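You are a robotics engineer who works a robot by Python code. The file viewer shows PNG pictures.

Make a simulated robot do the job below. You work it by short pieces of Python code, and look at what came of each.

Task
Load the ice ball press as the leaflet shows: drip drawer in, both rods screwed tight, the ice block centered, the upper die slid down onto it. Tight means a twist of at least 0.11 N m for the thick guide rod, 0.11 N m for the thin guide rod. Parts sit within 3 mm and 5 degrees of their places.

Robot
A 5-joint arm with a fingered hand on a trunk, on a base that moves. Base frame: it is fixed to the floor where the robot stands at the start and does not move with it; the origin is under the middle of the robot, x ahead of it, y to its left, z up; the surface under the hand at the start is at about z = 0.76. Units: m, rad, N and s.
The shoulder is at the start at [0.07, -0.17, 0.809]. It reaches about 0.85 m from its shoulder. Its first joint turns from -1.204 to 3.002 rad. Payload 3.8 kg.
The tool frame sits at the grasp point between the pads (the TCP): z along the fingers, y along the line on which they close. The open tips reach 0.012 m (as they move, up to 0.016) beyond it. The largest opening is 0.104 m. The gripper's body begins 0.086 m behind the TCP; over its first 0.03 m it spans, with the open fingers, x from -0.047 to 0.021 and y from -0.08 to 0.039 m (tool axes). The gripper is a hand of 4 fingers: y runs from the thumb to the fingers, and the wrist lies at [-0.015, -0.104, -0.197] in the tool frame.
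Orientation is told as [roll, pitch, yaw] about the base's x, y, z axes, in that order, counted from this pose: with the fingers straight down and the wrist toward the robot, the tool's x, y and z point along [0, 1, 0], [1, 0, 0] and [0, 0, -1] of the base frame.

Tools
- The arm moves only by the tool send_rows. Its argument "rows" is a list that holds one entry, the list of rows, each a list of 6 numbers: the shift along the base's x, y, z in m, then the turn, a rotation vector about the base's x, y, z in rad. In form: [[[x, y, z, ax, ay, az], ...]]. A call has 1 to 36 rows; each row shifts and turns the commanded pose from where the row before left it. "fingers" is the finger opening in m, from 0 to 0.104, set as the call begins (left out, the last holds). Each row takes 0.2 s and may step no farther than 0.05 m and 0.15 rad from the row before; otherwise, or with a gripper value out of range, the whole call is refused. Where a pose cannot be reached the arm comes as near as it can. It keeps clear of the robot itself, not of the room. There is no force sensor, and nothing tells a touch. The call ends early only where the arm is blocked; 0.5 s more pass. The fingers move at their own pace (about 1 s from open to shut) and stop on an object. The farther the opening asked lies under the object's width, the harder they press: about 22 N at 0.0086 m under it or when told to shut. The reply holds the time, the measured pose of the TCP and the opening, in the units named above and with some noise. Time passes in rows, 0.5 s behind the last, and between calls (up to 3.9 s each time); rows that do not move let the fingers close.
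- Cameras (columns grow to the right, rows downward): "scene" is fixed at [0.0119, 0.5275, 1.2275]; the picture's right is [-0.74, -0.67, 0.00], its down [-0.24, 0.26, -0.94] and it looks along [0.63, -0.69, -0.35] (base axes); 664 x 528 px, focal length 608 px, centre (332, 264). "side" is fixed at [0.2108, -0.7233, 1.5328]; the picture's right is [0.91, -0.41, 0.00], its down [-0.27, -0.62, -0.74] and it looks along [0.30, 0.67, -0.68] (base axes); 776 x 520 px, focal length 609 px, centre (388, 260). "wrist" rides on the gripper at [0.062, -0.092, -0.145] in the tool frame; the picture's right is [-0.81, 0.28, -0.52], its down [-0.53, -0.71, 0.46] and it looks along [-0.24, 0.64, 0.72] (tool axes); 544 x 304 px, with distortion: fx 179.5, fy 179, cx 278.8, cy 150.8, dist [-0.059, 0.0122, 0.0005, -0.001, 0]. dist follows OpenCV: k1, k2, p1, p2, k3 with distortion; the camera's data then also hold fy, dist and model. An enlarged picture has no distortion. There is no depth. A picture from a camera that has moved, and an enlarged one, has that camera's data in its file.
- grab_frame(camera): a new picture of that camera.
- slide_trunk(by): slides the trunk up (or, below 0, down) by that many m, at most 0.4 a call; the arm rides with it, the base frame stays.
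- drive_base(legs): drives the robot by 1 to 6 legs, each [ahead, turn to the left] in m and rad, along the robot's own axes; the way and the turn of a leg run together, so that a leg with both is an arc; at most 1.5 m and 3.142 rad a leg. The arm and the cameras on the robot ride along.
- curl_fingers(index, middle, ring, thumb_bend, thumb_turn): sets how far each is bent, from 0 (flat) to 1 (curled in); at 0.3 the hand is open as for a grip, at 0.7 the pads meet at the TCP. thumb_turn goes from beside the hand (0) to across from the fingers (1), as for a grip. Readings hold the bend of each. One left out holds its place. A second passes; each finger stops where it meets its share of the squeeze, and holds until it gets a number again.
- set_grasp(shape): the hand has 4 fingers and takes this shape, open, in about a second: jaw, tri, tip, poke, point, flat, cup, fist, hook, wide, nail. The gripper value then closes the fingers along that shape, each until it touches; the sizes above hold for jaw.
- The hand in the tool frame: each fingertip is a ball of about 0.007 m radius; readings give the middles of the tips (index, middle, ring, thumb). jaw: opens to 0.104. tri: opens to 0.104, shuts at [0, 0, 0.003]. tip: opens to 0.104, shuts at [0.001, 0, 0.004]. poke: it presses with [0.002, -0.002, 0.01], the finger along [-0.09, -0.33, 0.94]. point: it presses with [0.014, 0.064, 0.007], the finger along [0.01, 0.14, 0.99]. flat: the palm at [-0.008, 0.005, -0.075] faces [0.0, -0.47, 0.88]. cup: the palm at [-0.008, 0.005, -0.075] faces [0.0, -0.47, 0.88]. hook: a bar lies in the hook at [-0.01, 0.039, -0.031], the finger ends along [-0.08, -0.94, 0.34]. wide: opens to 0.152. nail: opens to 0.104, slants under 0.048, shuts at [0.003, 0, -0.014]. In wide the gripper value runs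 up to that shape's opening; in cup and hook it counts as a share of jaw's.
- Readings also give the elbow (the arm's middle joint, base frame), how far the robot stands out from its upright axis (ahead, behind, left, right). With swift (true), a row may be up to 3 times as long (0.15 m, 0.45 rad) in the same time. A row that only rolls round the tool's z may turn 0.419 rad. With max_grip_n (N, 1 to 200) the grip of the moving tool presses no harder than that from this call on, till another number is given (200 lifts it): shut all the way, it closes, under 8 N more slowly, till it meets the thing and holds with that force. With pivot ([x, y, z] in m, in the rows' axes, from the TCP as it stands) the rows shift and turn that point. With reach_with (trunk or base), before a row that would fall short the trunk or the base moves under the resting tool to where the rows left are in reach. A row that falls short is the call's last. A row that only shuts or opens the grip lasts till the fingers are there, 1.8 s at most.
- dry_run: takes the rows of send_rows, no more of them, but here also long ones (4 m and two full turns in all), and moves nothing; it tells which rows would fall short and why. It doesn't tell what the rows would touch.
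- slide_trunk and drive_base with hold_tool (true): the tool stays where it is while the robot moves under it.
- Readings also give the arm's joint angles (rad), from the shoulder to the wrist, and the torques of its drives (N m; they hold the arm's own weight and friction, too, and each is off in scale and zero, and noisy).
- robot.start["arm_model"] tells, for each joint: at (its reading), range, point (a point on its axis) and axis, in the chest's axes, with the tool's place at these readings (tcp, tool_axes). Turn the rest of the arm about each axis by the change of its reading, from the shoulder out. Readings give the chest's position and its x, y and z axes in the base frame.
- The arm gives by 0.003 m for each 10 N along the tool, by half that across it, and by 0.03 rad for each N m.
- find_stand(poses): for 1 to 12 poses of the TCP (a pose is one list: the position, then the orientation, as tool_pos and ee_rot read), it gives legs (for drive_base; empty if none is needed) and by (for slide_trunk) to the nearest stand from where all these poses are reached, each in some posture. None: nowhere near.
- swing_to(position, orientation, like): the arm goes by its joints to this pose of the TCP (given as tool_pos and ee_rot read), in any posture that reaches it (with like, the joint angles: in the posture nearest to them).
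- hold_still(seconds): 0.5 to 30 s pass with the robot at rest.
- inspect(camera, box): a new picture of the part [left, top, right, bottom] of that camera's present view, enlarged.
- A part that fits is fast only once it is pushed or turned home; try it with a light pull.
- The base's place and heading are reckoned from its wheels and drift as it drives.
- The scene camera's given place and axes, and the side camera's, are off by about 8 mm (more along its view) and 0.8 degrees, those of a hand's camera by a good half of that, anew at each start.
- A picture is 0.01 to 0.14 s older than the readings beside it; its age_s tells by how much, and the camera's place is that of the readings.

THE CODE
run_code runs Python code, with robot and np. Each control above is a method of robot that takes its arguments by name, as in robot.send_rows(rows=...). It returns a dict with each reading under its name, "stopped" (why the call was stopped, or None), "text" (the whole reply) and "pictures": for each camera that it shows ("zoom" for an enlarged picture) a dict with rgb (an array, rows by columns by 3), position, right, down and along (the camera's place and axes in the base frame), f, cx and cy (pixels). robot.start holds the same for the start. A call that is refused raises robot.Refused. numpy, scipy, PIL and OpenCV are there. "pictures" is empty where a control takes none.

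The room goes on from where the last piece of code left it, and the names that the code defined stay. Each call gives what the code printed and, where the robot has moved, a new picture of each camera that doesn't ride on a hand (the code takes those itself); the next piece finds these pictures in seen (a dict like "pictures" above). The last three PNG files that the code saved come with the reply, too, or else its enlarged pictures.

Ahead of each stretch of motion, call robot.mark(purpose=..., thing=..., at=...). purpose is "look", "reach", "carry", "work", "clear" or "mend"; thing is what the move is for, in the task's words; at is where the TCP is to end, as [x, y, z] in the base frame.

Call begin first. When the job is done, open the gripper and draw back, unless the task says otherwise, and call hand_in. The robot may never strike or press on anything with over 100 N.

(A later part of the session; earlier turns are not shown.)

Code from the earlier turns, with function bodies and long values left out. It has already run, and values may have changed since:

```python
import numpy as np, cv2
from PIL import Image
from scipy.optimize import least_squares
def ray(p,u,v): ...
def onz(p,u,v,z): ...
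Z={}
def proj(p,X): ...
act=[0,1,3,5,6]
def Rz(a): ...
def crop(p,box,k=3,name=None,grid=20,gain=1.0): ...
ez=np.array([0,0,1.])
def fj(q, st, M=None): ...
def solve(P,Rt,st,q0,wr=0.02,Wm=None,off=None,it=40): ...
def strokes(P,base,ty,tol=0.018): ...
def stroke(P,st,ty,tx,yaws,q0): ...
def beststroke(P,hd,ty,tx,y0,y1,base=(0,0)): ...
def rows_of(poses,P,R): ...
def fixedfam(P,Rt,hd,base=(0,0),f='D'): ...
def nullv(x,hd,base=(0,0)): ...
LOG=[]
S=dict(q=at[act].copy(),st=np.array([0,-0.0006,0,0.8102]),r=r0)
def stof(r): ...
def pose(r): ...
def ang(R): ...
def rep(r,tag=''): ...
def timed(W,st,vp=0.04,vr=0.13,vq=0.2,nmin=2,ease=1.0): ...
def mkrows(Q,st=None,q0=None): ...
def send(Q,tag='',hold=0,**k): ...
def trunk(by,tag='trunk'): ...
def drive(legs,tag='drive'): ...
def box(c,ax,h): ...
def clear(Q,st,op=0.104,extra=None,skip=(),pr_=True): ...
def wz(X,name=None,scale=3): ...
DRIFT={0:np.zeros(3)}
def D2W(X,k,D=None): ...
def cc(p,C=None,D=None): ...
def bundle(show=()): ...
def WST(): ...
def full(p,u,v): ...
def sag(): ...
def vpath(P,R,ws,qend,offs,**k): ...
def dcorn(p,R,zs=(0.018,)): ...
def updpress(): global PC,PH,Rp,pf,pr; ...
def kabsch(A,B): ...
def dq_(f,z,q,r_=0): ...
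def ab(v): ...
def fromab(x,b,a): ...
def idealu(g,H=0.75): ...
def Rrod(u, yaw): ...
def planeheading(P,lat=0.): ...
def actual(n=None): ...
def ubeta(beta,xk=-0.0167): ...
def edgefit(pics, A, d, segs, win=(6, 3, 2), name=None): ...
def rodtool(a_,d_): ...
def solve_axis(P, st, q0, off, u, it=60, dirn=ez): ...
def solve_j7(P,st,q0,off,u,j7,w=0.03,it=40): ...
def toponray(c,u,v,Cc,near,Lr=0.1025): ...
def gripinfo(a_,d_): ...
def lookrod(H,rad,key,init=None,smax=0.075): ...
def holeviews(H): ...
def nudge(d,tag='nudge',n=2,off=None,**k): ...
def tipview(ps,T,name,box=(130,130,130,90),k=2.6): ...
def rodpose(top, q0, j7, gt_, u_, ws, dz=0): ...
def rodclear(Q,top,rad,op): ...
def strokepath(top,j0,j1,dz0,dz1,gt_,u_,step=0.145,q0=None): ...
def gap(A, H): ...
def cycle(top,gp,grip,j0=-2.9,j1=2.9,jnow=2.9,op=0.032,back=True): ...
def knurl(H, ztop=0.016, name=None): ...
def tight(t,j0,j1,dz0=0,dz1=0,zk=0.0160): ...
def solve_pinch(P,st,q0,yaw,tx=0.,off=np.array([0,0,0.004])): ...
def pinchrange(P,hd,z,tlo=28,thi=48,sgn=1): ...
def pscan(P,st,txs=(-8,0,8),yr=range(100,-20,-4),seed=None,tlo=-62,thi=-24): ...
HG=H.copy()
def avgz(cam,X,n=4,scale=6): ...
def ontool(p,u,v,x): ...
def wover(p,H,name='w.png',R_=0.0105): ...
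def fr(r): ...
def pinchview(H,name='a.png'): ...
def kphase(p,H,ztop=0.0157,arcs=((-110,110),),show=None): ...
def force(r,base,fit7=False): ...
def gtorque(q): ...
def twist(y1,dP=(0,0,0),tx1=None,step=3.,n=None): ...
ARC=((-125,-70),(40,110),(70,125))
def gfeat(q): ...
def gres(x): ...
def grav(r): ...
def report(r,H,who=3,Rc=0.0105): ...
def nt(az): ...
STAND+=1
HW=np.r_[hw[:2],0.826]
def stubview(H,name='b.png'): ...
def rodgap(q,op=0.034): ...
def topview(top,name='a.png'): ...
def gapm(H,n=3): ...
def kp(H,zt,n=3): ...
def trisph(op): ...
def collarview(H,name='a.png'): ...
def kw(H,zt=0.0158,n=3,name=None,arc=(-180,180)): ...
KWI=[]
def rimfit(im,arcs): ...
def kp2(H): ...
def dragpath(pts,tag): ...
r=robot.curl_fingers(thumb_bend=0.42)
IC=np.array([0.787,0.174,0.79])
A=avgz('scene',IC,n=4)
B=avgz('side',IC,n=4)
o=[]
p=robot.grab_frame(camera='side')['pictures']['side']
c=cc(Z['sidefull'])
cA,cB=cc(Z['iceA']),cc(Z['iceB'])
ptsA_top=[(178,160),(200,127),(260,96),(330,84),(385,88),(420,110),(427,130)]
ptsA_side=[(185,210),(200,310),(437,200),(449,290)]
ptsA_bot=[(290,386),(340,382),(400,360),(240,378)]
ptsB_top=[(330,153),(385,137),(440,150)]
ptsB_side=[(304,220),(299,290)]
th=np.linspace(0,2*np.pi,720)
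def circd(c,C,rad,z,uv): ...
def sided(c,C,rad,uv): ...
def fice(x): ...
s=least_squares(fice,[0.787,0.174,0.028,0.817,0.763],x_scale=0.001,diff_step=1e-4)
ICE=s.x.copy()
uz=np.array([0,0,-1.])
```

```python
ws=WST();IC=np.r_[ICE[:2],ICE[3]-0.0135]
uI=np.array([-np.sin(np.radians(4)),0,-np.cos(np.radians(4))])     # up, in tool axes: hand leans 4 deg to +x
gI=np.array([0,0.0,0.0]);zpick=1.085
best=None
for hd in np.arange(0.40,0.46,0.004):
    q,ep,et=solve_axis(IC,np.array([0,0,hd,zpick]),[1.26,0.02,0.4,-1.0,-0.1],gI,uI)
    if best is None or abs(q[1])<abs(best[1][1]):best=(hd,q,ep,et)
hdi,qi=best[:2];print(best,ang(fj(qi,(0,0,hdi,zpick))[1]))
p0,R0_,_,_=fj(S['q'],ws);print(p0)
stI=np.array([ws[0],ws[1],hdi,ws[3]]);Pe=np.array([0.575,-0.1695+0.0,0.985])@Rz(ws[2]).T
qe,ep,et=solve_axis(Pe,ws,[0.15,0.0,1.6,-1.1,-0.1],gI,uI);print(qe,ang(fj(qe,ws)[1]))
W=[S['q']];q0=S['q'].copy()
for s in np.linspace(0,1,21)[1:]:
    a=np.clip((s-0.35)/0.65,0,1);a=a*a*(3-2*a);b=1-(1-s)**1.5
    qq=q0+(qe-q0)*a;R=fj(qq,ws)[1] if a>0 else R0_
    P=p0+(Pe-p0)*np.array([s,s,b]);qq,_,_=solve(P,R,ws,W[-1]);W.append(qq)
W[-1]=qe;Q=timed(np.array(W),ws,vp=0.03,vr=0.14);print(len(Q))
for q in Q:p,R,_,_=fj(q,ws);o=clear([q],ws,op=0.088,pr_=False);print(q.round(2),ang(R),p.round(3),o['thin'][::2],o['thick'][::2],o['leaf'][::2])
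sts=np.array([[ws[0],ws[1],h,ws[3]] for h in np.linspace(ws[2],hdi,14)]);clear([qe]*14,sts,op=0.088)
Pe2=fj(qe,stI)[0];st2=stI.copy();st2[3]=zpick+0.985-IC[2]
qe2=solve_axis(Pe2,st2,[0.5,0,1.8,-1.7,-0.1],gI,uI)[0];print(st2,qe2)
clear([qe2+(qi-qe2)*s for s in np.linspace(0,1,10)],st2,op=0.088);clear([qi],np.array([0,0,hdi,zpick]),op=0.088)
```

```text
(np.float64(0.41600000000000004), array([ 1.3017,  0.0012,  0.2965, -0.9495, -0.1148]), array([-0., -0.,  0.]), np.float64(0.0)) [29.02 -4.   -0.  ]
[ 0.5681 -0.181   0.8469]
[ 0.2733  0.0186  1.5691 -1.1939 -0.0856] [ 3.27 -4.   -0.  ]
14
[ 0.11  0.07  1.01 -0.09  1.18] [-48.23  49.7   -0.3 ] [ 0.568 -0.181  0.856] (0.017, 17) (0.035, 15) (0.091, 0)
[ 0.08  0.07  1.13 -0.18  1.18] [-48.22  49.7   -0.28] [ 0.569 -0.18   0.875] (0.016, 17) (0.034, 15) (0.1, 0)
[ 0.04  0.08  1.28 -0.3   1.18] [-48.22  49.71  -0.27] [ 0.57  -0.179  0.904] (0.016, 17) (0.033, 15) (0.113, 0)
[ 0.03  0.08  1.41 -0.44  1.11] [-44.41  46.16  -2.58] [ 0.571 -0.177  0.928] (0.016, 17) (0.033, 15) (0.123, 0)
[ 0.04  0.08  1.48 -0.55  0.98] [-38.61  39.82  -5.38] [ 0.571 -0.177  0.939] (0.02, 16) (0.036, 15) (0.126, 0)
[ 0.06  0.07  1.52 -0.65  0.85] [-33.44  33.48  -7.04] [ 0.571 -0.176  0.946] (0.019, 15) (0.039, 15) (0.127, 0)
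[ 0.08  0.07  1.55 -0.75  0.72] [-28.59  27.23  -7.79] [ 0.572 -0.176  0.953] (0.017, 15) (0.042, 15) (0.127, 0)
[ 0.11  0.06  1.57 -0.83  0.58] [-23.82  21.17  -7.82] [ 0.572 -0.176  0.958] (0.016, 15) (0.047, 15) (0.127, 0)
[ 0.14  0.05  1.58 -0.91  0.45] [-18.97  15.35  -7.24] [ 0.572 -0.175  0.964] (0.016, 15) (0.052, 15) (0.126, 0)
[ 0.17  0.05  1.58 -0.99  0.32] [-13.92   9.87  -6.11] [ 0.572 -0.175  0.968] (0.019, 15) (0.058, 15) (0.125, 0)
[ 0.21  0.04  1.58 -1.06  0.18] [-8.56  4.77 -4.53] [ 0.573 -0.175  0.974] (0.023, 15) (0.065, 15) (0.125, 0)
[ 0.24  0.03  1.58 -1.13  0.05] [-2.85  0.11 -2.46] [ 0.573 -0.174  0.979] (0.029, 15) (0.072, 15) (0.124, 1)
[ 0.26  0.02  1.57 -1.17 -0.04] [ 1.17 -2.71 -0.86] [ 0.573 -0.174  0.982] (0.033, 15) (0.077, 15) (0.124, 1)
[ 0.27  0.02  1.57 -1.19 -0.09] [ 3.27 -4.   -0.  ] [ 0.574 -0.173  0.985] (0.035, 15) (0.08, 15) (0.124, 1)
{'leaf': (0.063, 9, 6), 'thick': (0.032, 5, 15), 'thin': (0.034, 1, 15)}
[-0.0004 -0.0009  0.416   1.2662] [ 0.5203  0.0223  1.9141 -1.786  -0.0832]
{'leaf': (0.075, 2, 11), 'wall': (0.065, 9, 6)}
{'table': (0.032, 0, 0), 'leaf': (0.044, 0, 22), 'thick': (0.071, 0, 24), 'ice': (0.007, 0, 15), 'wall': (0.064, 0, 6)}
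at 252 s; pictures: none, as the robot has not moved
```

```python
r=send(Q,'up',fingers=0.088);print(np.array(r['fingertips'])*1000)
robot.mark(purpose='reach',thing='ice block',at=[0.790,0.1745,0.804])
r=drive([[0,float(hdi-ws[2])]]);STAND+=1;DRIFT[STAND]=DRIFT[STAND-1].copy();ws=WST();print(ws)
print(kp(HW,0.0158),gapm(HW),gapm(HG))
B=avgz('side',HG+0.012*ez,n=3);print(kphase(B,HG,arcs=ARC)[0])
```

```text
up t 255.7 stopped None P [ 0.5763 -0.1706  0.987 ] ang [ 3.08 -3.67 -0.17] open 0.0893
   st [-0.0012 -0.002  -0.0051  1.455 ] dq [ 0.005 -0.002 -0.    -0.     0.007] dP [3.  2.9 1. ] dR [ 0.006 -0.003 -0.004] tq [12.76  1.07  6.54  0.73  0.11]
[[  8.6  50.8   3.7]
 [ -8.5  50.9   4.2]
 [-25.   -6.6 -56.8]
 [ -0.6 -51.7   3.2]]
drive t 257.6 stopped None P [0.5954 0.0824 0.9877] ang [27.48 -3.55 -0.4 ] open 0.0893
   st [-0.0012 -0.0024  0.4211  1.455 ] dq [ 0.003 -0.002  0.002 -0.     0.009] dP [2.6 3.4 1.7] dR [ 0.01  -0.003 -0.004] tq [11.51  0.88  6.76  0.72  0.17]
[-0.0009 -0.0034  0.4204  1.454 ]
[(0.7, 2.45), (0.6, 2.02), (14.7, 1.7), (0.6, 5.6)] [15.7  0.3] [15.7  0.3]
[(9.0, 0.17), (7.7, 0.23), (7.7, 0.17)]
at 258 s; pictures: scene, side, 869_zoom.png, 870_zoom.png, 871_zoom.png
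```

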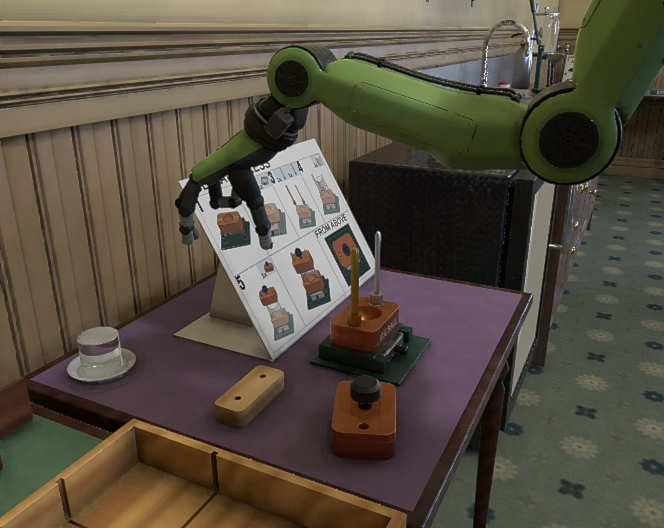

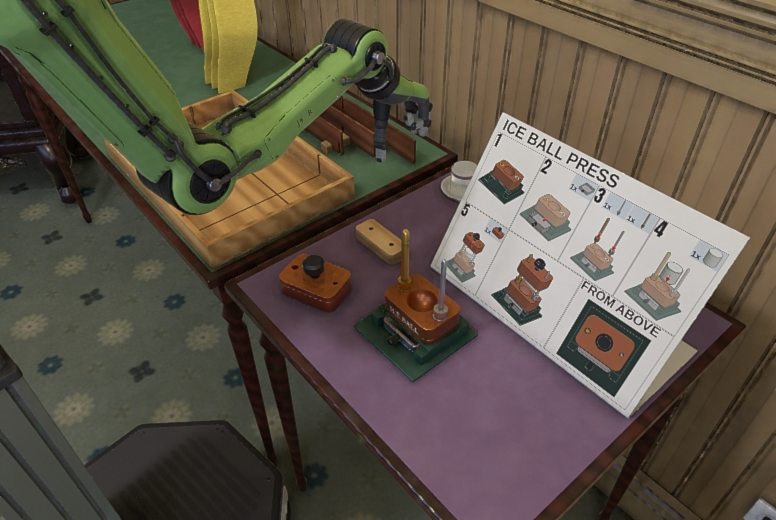

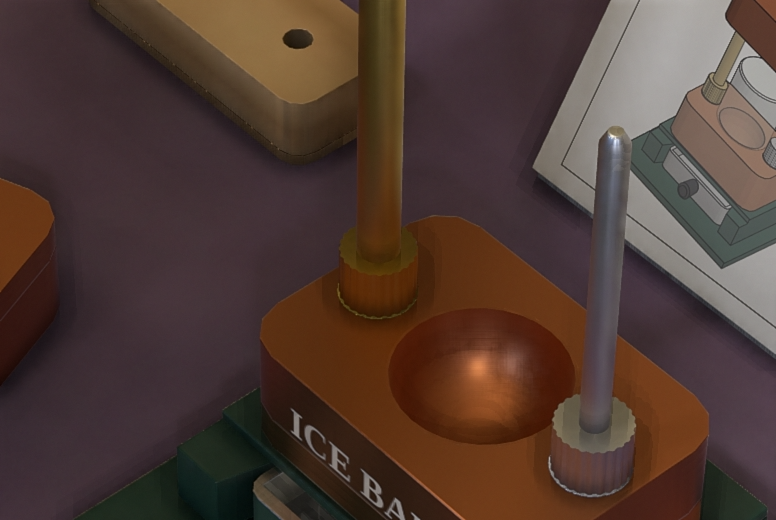

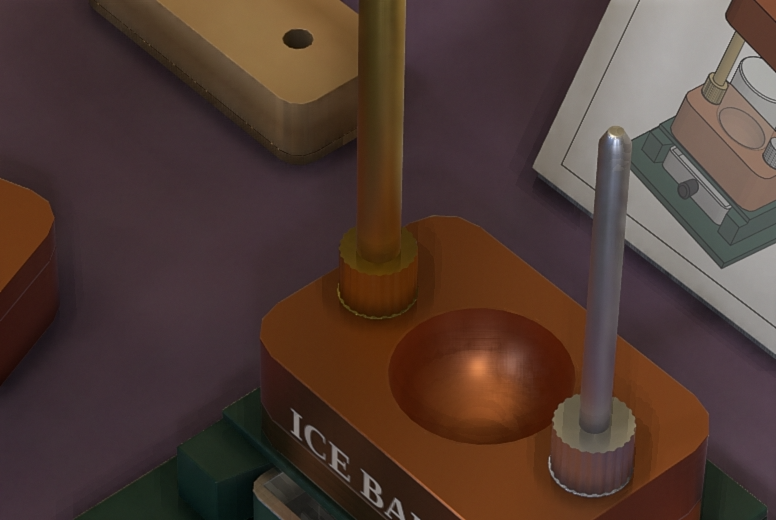

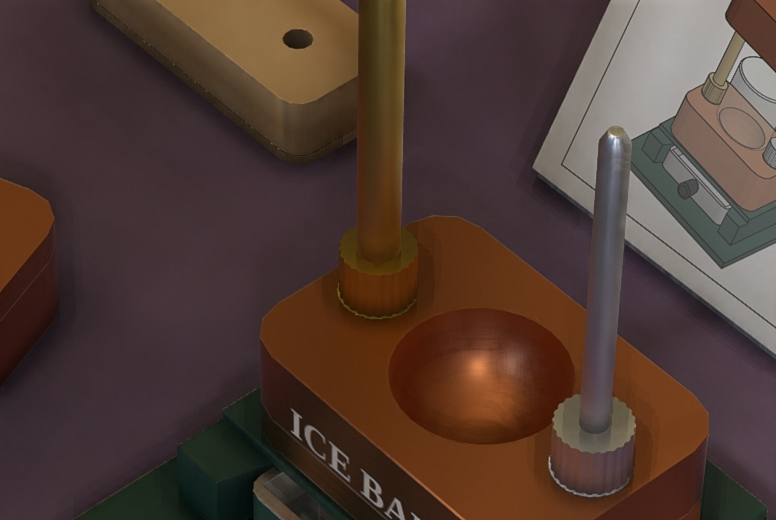

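```python
zpick=1.065;zc=zpick+0.985-IC[2];Pc_,Rc_,_,_=fj(S['q'],S['st'])
r=robot.slide_trunk(by=float(zc-S['st'][3]),hold_tool=True);print(r['text'][:300])
S['st'][3]=stof(r)[3]-0.0011
qm=np.array(r['joint angles'])[act];qn,ep,er=solve(Pc_,Rc_,S['st'],qm,wr=0.1);print(qm,qn,ep,er);S['q']=qn;rep(r,'hold');ws=WST()
Pa,Ra=actual();T=Pa+np.array(r['fingertips'])@Ra.T
A=avgz('scene',Pa,n=3,scale=5);B=avgz('side',Pa,n=3,scale=5);Z['hA']=A;Z['hB']=B
tipview([A,B],T,'a.png',box=(190,100,290,100),k=1.9)
```

```text
clock: 260.4
tool_pos: [0.5953, 0.0822, 0.9881]
ee_rot: [-0.066, -0.003, 0.477]
opening: 0.0893
shape: tri
bend: [0.36, 0.36, 0.95, 0.35, 0.98]
fingertips: [[0.0086, 0.0508, 0.0037], [-0.0085, 0.0509, 0.0042], [-0.025, -0.0066, -0.0568], [-0.0006, -0.0517, 0.0032]]
joint angles: [0.321, 0.019, 0.0, 
[ 0.321  0.019  1.714 -1.384 -0.077] [ 0.3183  0.0199  1.7159 -1.3856 -0.0861] [-0.  0. -0.] [-0.0012 -0.0005 -0.0008]
hold t 260.4 stopped None P [0.5953 0.0822 0.9881] ang [27.32 -3.78 -0.17] open 0.0893
   st [0.0005 0.0003 0.4207 1.3967] dq [ 0.003 -0.001 -0.002  0.002  0.009] dP [0.7 0.8 2. ] dR [ 0.006 -0.    -0.006] tq [14.13  0.64  7.35  0.74  0.09]
scene [[119.6, 256.2], [150.5, 233.4], [361.4, 2.7], [510.3, 275.1]]
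side [[445.9, 198.5], [485.8, 212.6], [416.7, 130.0], [281.1, 333.7]]
at 260 s; pictures: scene, side, a.png
```

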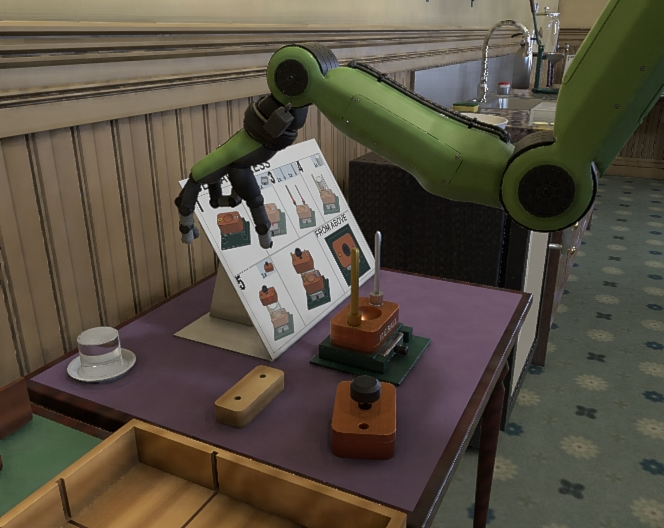

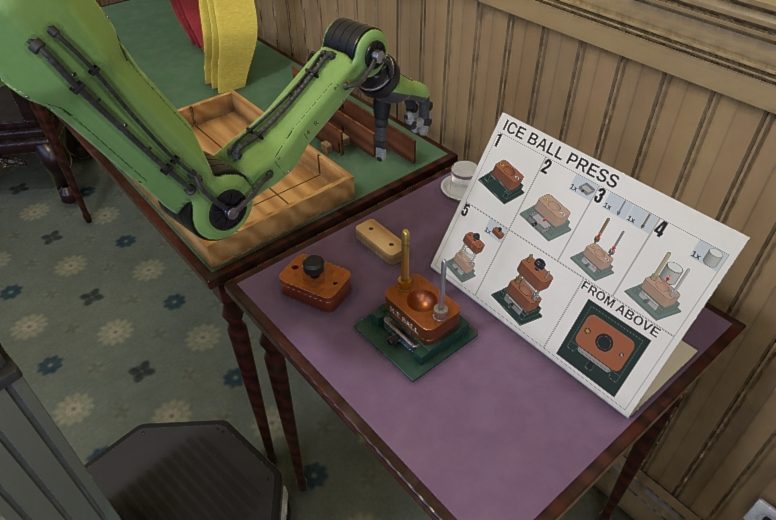

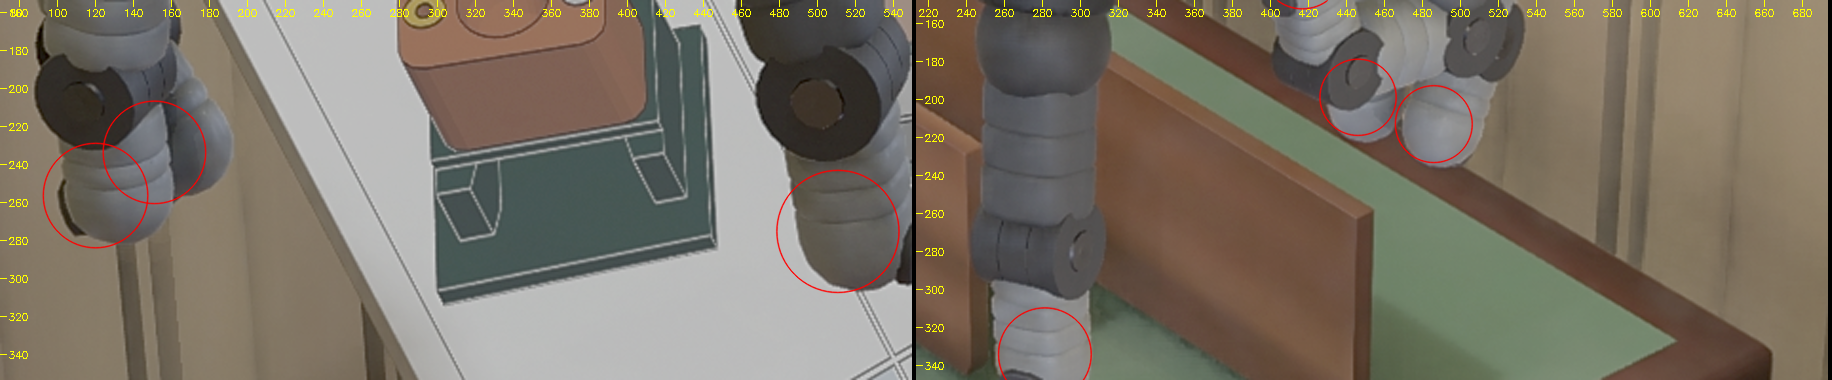

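```python
print(S['r']['text']);print(zc)
```

```text
clock: 260.4
tool_pos: [0.5953, 0.0822, 0.9881]
ee_rot: [-0.066, -0.003, 0.477]
opening: 0.0893
shape: tri
bend: [0.36, 0.36, 0.95, 0.35, 0.98]
fingertips: [[0.0086, 0.0508, 0.0037], [-0.0085, 0.0509, 0.0042], [-0.025, -0.0066, -0.0568], [-0.0006, -0.0517, 0.0032]]
joint angles: [0.321, 0.019, 0.0, 1.714, 0.0, -1.384, -0.077]
joint torques: [14.13, 0.64, 0.65, 7.35, -0.17, 0.74, 0.09]
elbow: [0.2555, -0.0763, 1.0855]
out of reach, approached as far as the arm can: row 1
trunk travel left (down, up): [-0.85, 0.09]
robot x, y, heading: [0.0021, -0.0021, 0.423]
stands out: [0.652, 0.272, 0.309, 0.309]
chest position: [0.0005, 0.0003, 1.3967]
chest axes: [[0.9128, 0.4084, -0.0002], [-0.4084, 0.9128, 0.0002], [0.0003, -0.0001, 1.0]]
1.2461832039184322
at 260 s; pictures: none, as the robot has not moved
```

```python
DRIFT[STAND]=np.array([-0.0011,-0.001,-0.0067]);ws=WST();zpick=1.07;SG=np.array([0.001,0.001,0.0])
stp=np.r_[ws[:3],zpick];qi,ep,et=solve_axis(IC-SG,stp,qi,gI,uI);print(ws,qi,ep,et)
p0=fj(S['q'],ws)[0];p1=fj(qi,ws)[0];print(p0,p1)
Q=timed([S['q'],qi],ws,vp=0.04,vq=0.16);print(len(Q));clear(Q,ws,op=0.088);print(robot.dry_run(rows=[mkrows(Q)])['text'][:200])
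for q in Q:p,R,_,_=fj(q,ws);print(q.round(2),ang(R),p.round(3))
```

```text
[-0.0023 -0.0034  0.4144  1.3956] [ 1.3492 -0.0026  0.2456 -0.946  -0.1163] [-0. -0.  0.] 0.0
[0.5922 0.074  0.985 ] [0.7891 0.1735 1.1294]
12
{'leaf': (0.075, 3, 11), 'wall': (0.065, 11, 6)}
every row is in reach
fingertips at the last pose, as now bent (base frame): [[0.831, 0.215, 1.128], [0.84, 0.2, 1.129], [0.795, 0.161, 1.189], [0.746, 0.157, 1.129]]
[ 0.35  0.02  1.67 -1.37 -0.09] [27.35 -4.05  0.  ] [0.603 0.079 0.986]
[ 0.42  0.02  1.57 -1.34 -0.09] [27.41 -4.02  0.  ] [0.625 0.089 0.989]
[ 0.52  0.02  1.42 -1.3  -0.09] [27.52 -3.96 -0.  ] [0.655 0.103 0.995]
[ 0.63  0.01  1.27 -1.25 -0.1 ] [27.65 -3.91 -0.  ] [0.683 0.116 1.005]
[ 0.73  0.01  1.13 -1.21 -0.1 ] [27.82 -3.87 -0.01] [0.708 0.128 1.017]
[ 0.83  0.01  0.98 -1.17 -0.1 ] [28.01 -3.84 -0.01] [0.73  0.139 1.031]
[ 0.94  0.01  0.83 -1.12 -0.1 ] [28.22 -3.83 -0.01] [0.749 0.149 1.048]
[ 1.04  0.    0.69 -1.08 -0.11] [28.44 -3.84 -0.01] [0.764 0.157 1.066]
[ 1.14  0.    0.54 -1.03 -0.11] [28.69 -3.87 -0.01] [0.776 0.164 1.086]
[ 1.25 -0.    0.39 -0.99 -0.11] [28.94 -3.92 -0.01] [0.785 0.17  1.107]
[ 1.31 -0.    0.29 -0.96 -0.12] [29.12 -3.97 -0.  ] [0.788 0.172 1.122]
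[ 1.35 -0.    0.25 -0.95 -0.12] [29.21 -4.   -0.  ] [0.789 0.174 1.129]
at 260 s; pictures: scene, side
```

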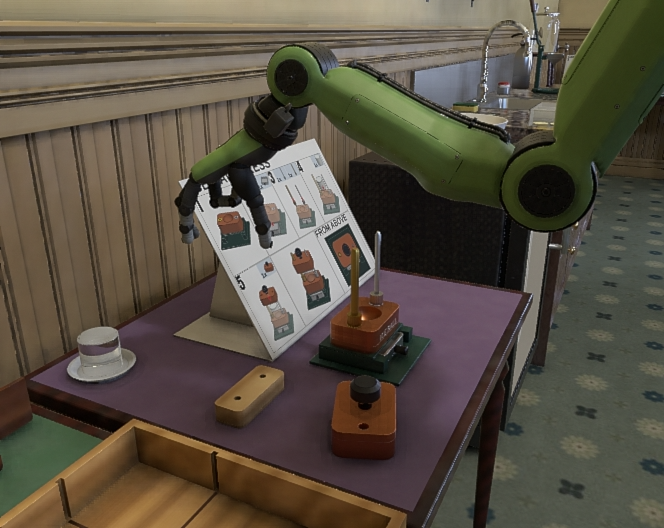

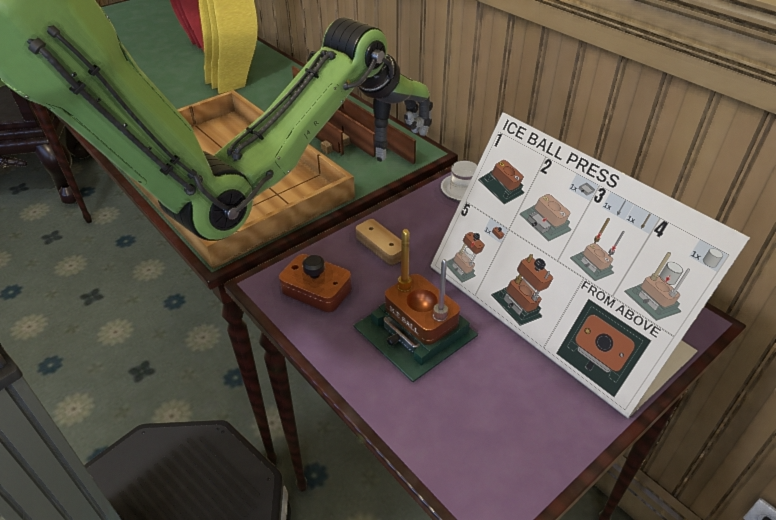

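```python
zpick=1.055;stp=np.r_[ws[:3],zpick];qi,ep,et=solve_axis(IC-SG,stp,qi,gI,uI);print(qi)
Q=timed([S['q'],qi],ws,vp=0.04,vq=0.16)
r=send(Q,'stretch')
if 'out of reach' not in r['text']:
    r=trunk(zpick+0.045-S['st'][3]);S['st'][3]=stof(r)[3]-0.0011
def iceview(C,ztop,name='a.png',rad=0.0288):
    Pa,Ra=actual();T=Pa+np.array(S['r']['fingertips'])@Ra.T;print('ice top in tool',(1000*Ra.T@(np.r_[C[:2],ztop]-Pa)).round(1),ang(Ra))
    A=avgz('scene',(Pa+np.r_[C[:2],ztop])/2,n=3,scale=5);B=avgz('side',(Pa+np.r_[C[:2],ztop])/2,n=3,scale=5)
    tipview([A,B],T,name,box=(170,130,270,220),k=1.9)
    p,wv=wz(np.r_[C[:2],ztop],None,scale=2.5);wover(p,np.r_[C[:2],ztop-0.0157],R_=rad);return A,B,p
A,B,Pw=iceview(ICE,ICE[3])
```

```text
[ 1.3306 -0.0026  0.339  -1.0208 -0.1164]
stretch t 263.3 stopped None P [0.7918 0.1836 1.1458] ang [29.16 -3.61 -0.06] open 0.0893
   st [ 0.0008 -0.0003  0.4207  1.398 ] dq [ 0.022 -0.    -0.049  0.031  0.01 ] dP [ 0.7  2.  -1. ] dR [ 0.006  0.002 -0.007] tq [22.13  0.54  6.64  0.67  0.1 ]
trunk t 267.4 stopped None P [0.7904 0.1829 0.8508] ang [29.15 -3.61 -0.17] open 0.0893
   st [-0.0003  0.0008  0.4207  1.1039] dq [ 0.015 -0.    -0.034  0.021  0.01 ] dP [ 0.4  0.2 -1.9] dR [ 0.007  0.001 -0.007] tq [21.8   0.98  6.73  0.68  0.09]
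ice top in tool [ 0.5 -1.5 33.5] [28.77 -3.61 -0.17]
scene [[143.6, 200.0], [180.4, 173.4], [350.2, -20.5], [478.6, 220.3]]
side [[427.4, 165.2], [463.0, 177.0], [431.2, 115.7], [313.8, 282.5]]
at 267 s; pictures: scene, side, a.png, w.png
```

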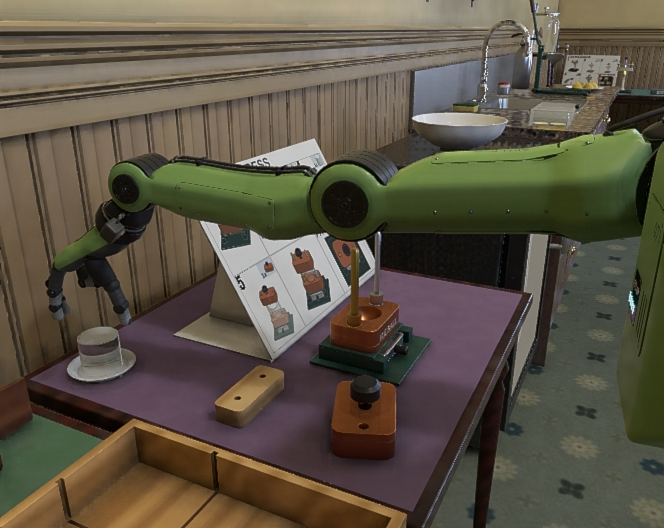

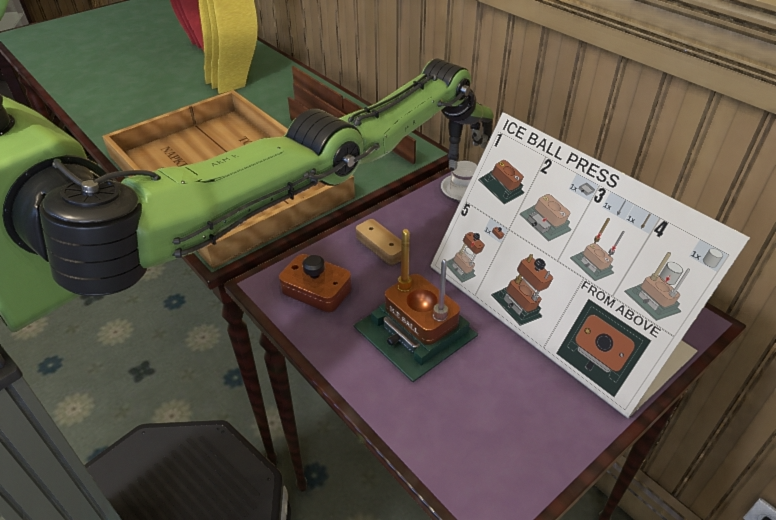

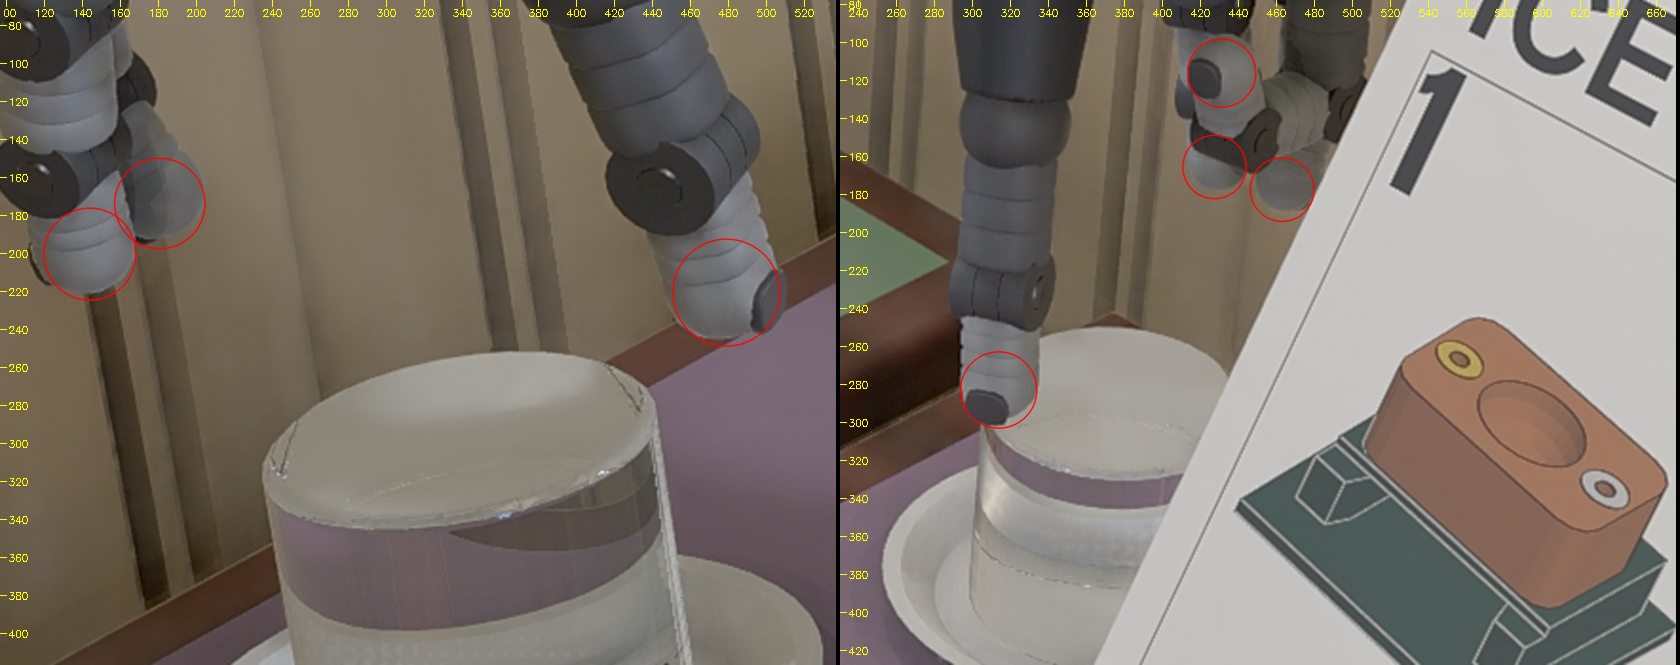

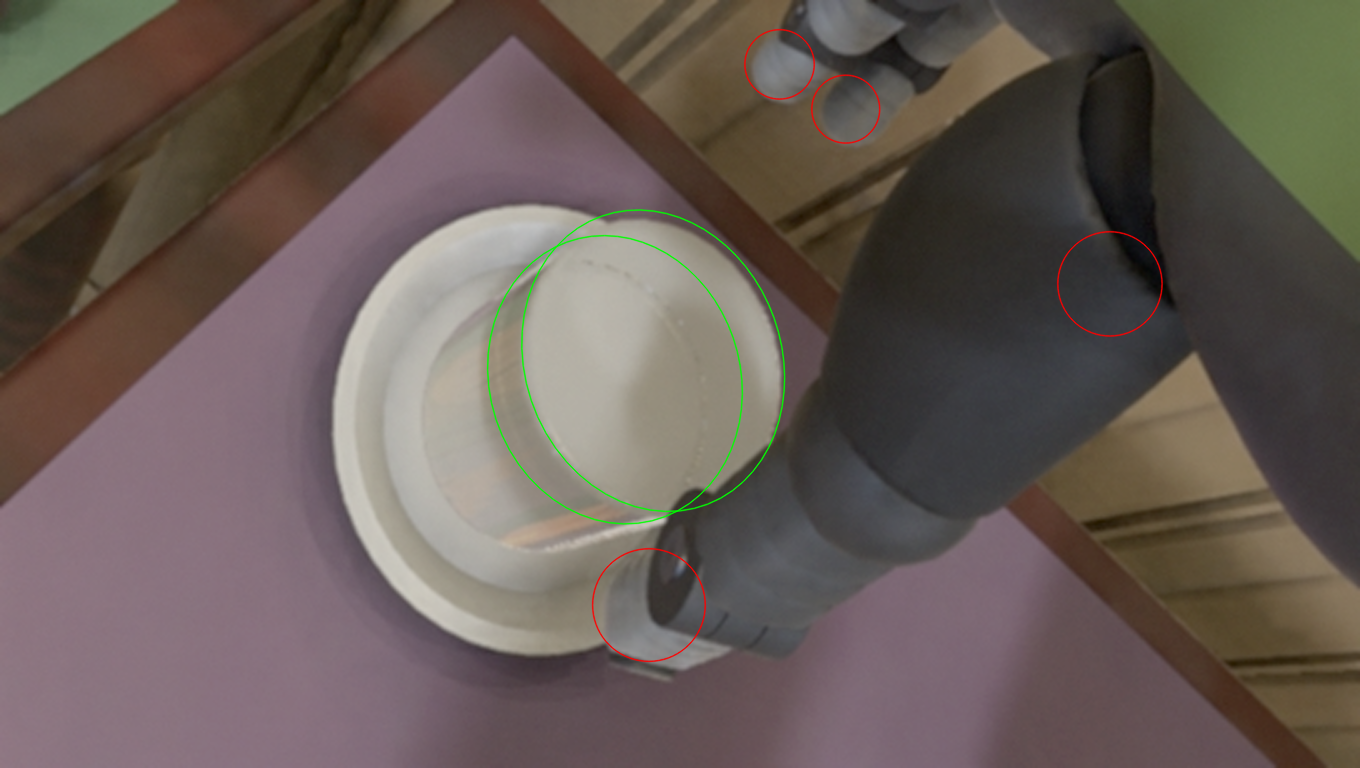

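```python
a=robot.grab_frame(camera='scene')['pictures']['scene'];b=robot.grab_frame(camera='side')['pictures']['side']
Image.fromarray(np.hstack([a['rgb'][:520],b['rgb']])).save('o.png')
A,B,p=iceview(ICE[:2],ICE[3])
```

```text
ice top in tool [ 0.5 -1.5 33.5] [28.77 -3.61 -0.17]
scene [[143.6, 200.0], [180.4, 173.4], [350.2, -20.5], [478.6, 220.3]]
side [[427.4, 165.2], [463.0, 177.0], [431.2, 115.7], [313.8, 282.5]]
at 267 s; pictures: o.png, a.png, w.png
```

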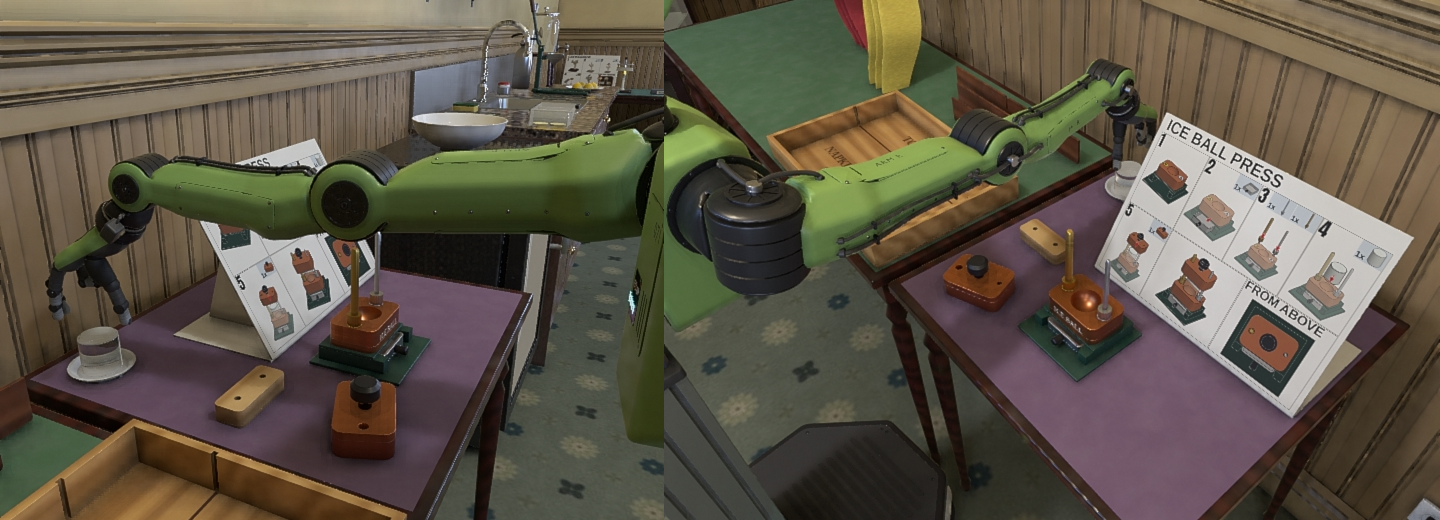

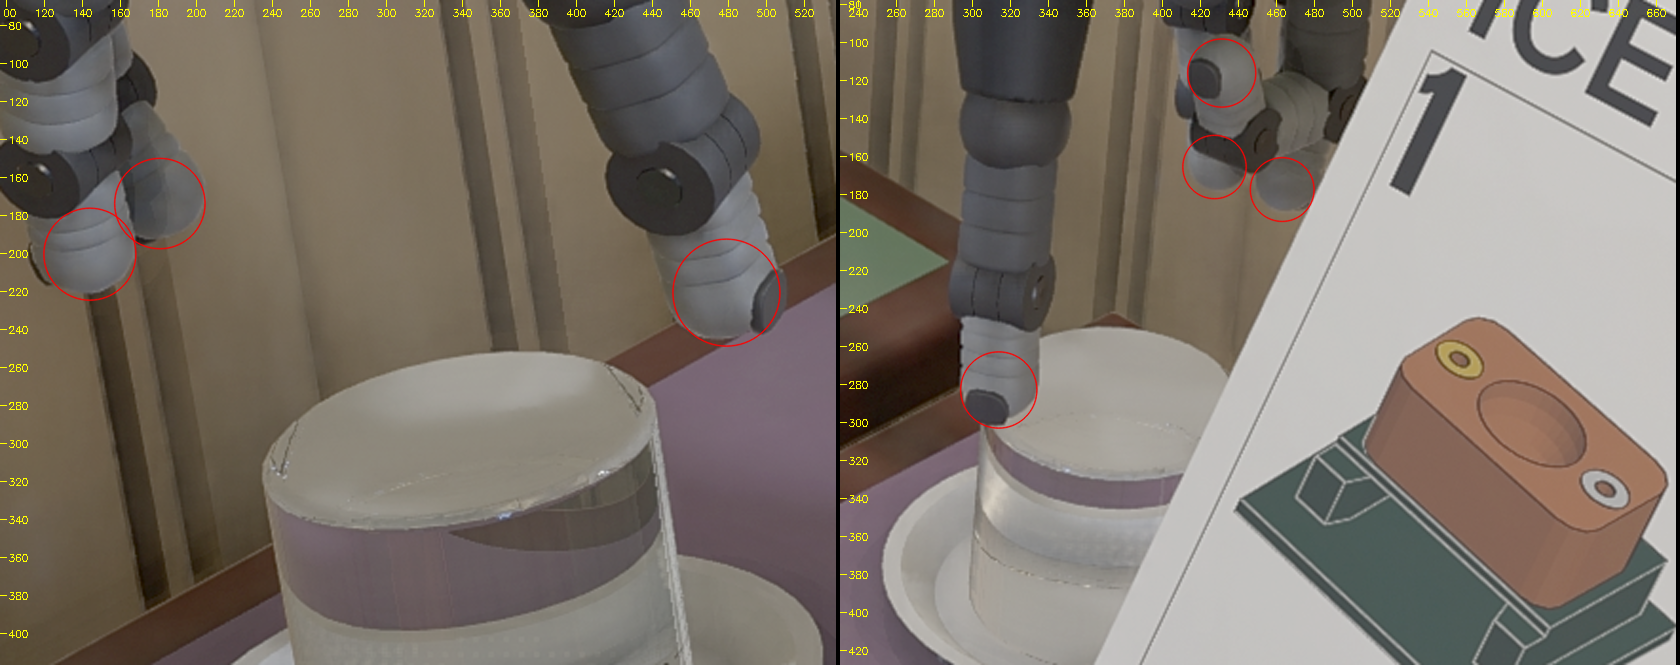

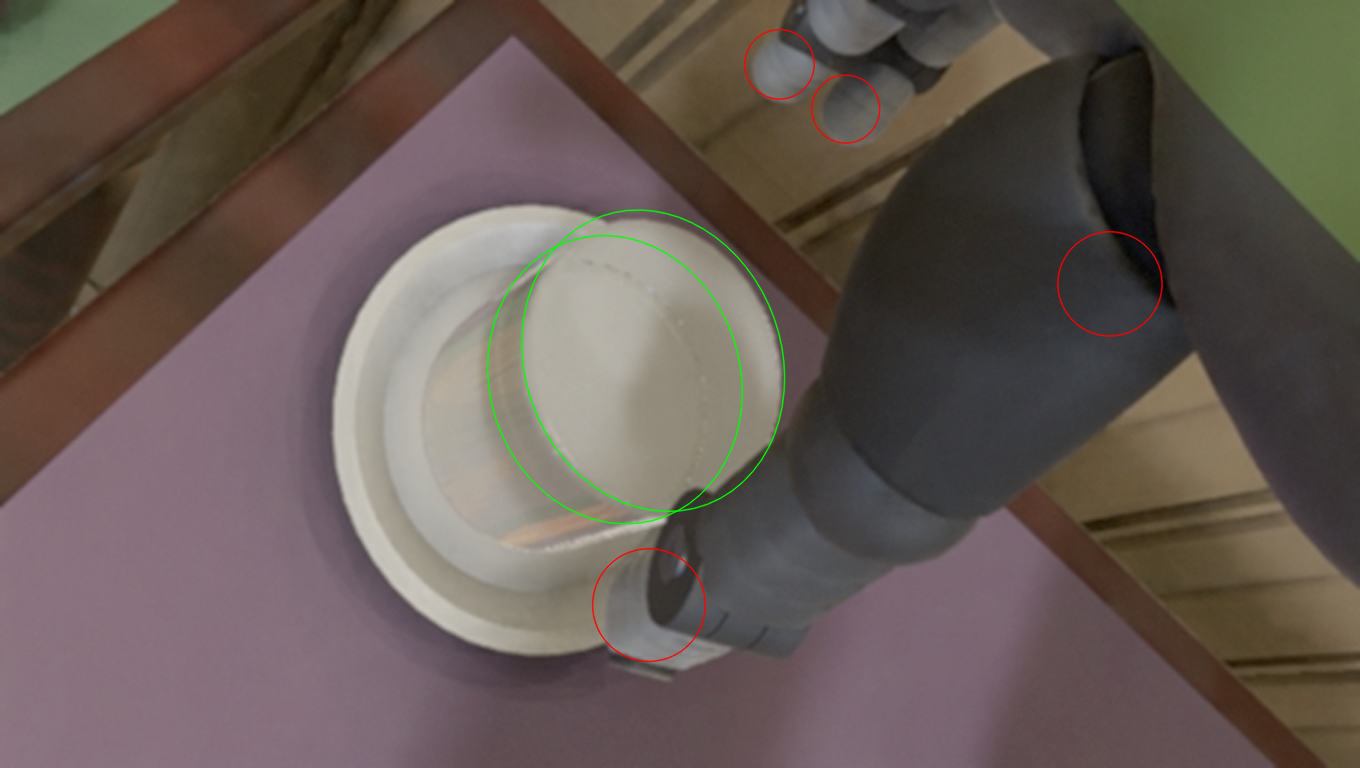

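```python
ws=WST();w2=ws.copy();w2[3]-=0.047
o=clear([S['q']],w2,op=0.089,skip=('ice',))
assert min(v[0] for v in o.values())>0.005
robot.mark(purpose='reach',thing='ice block',at=[0.790,0.175,0.804])
r=trunk(-0.047);S['st'][3]=stof(r)[3]-0.0011
print(force(r,grav(r)))
A,B,p=iceview(ICE[:2],ICE[3])
```

```text
{'table': (0.032, 0, 0), 'leaf': (0.043, 0, 22), 'thick': (0.061, 0, 24), 'wall': (0.065, 0, 6)}
trunk t 268.5 stopped None P [0.7913 0.1842 0.8044] ang [29.21 -3.67 -0.17] open 0.0893
   st [-0.0009 -0.0006  0.4207  1.057 ] dq [ 0.022 -0.    -0.053  0.033  0.01 ] dP [ 1.9  2.9 -1.4] dR [ 0.007  0.    -0.006] tq [21.7   1.19  7.19  0.69  0.11]
(array([ 1.085, -0.173, -0.834]), array([ 0.21, -0.02, -0.14,  0.01, -0.  ]))
ice top in tool [ -3.1  -2.8 -12.8] [28.83 -3.67 -0.17]
scene [[155.6, 270.5], [191.4, 241.9], [358.5, 55.2], [484.9, 292.6]]
side [[422.1, 210.3], [456.8, 222.4], [425.2, 168.8], [311.3, 329.4]]
at 269 s; pictures: scene, side, a.png, w.png
```

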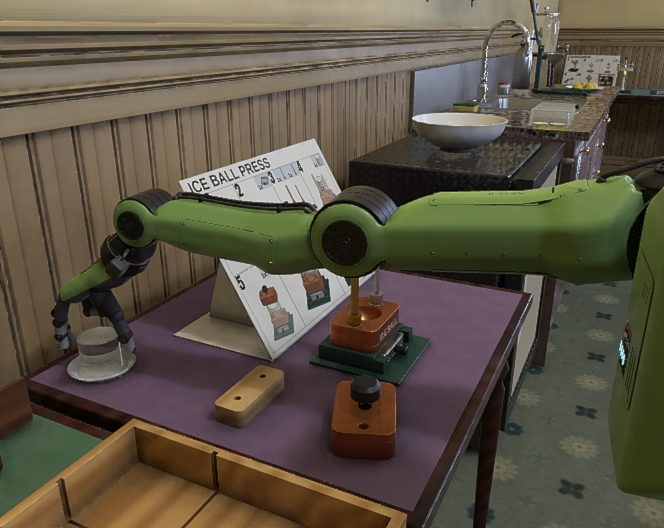

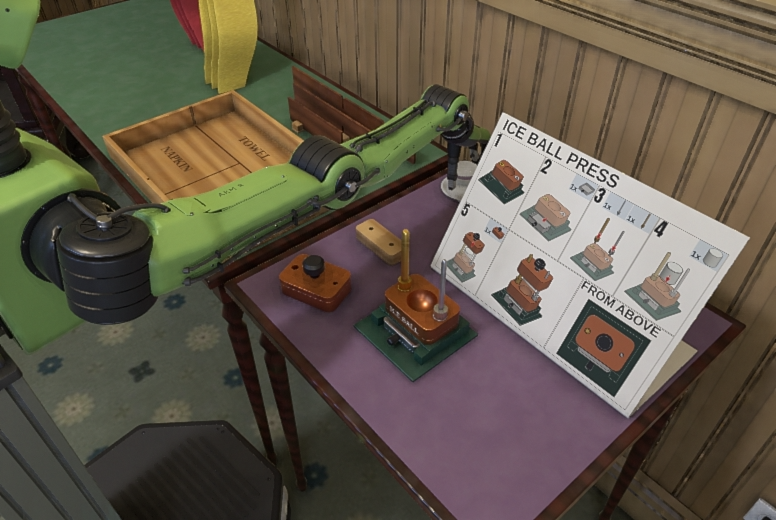

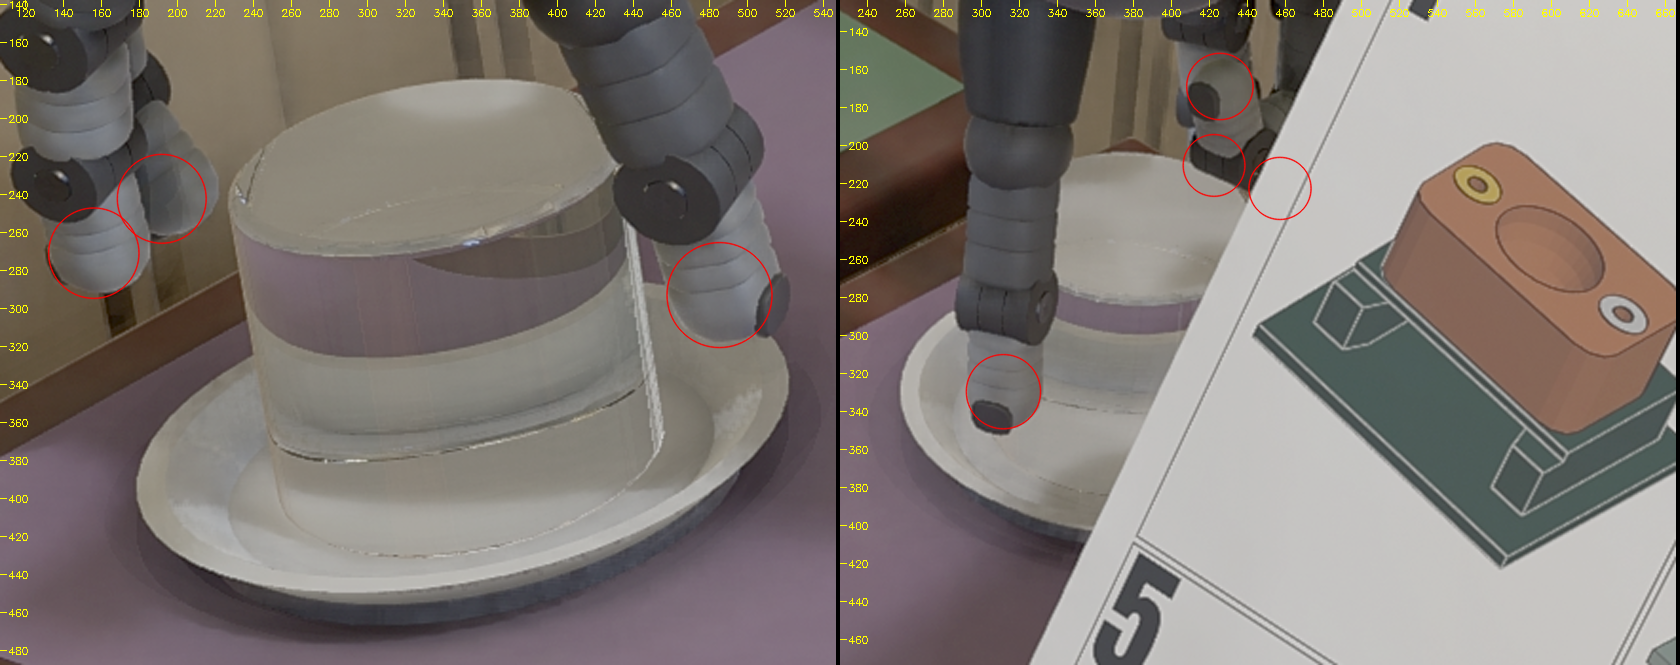

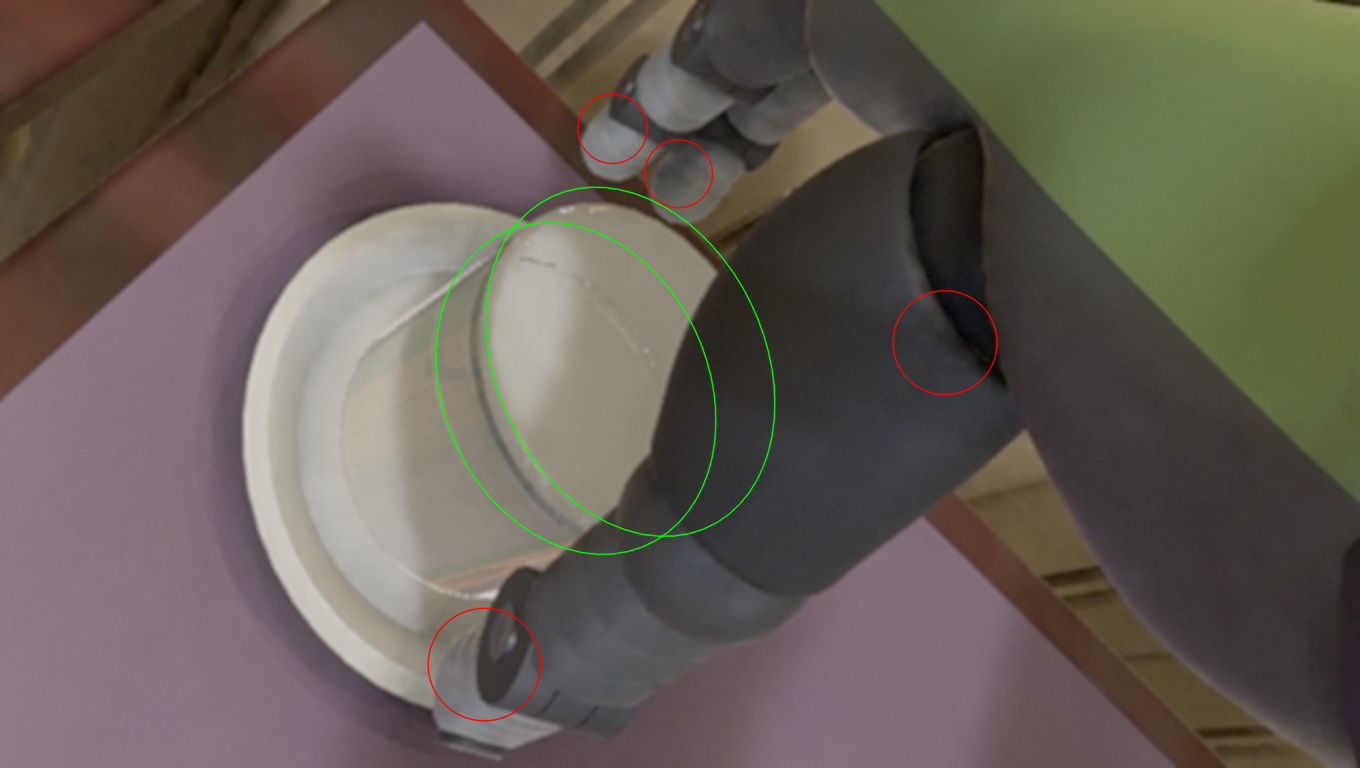

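```python
r=robot.send_rows(rows=[[[0.]*6]],fingers=0.0,max_grip_n=15);rep(r,'grip ice')
print(r['fingertips'],r['bend'],force(r,grav(r)))
A,B,p=iceview(ICE[:2],ICE[3])
```

```text
grip ice t 270.6 stopped None P [0.7914 0.1837 0.8045] ang [29.21 -3.67 -0.17] open 0.0482
   st [-0.0006 -0.0006  0.4207  1.057 ] dq [ 0.022 -0.    -0.053  0.033  0.01 ] dP [ 1.7  2.4 -1.3] dR [ 0.007  0.    -0.006] tq [22.02  0.79  7.1   0.61  0.13]
[[0.0087, 0.0296, 0.0039], [-0.009, 0.0248, 0.0025], [-0.025, -0.0066, -0.0568], [0.0001, -0.0379, 0.0031]] [0.53, 0.56, 0.95, 0.48, 1.0] (array([ 0.269,  0.043, -0.399]), array([ 0.03, -0.03, -0.02,  0.  , -0.01]))
ice top in tool [ -2.6  -2.6 -12.7] [28.83 -3.67 -0.17]
scene [[219.3, 279.0], [268.7, 245.4], [358.9, 54.8], [441.2, 287.5]]
side [[396.8, 233.6], [427.1, 247.9], [426.0, 169.2], [328.8, 313.1]]
at 271 s; pictures: scene, side, a.png, w.png
```

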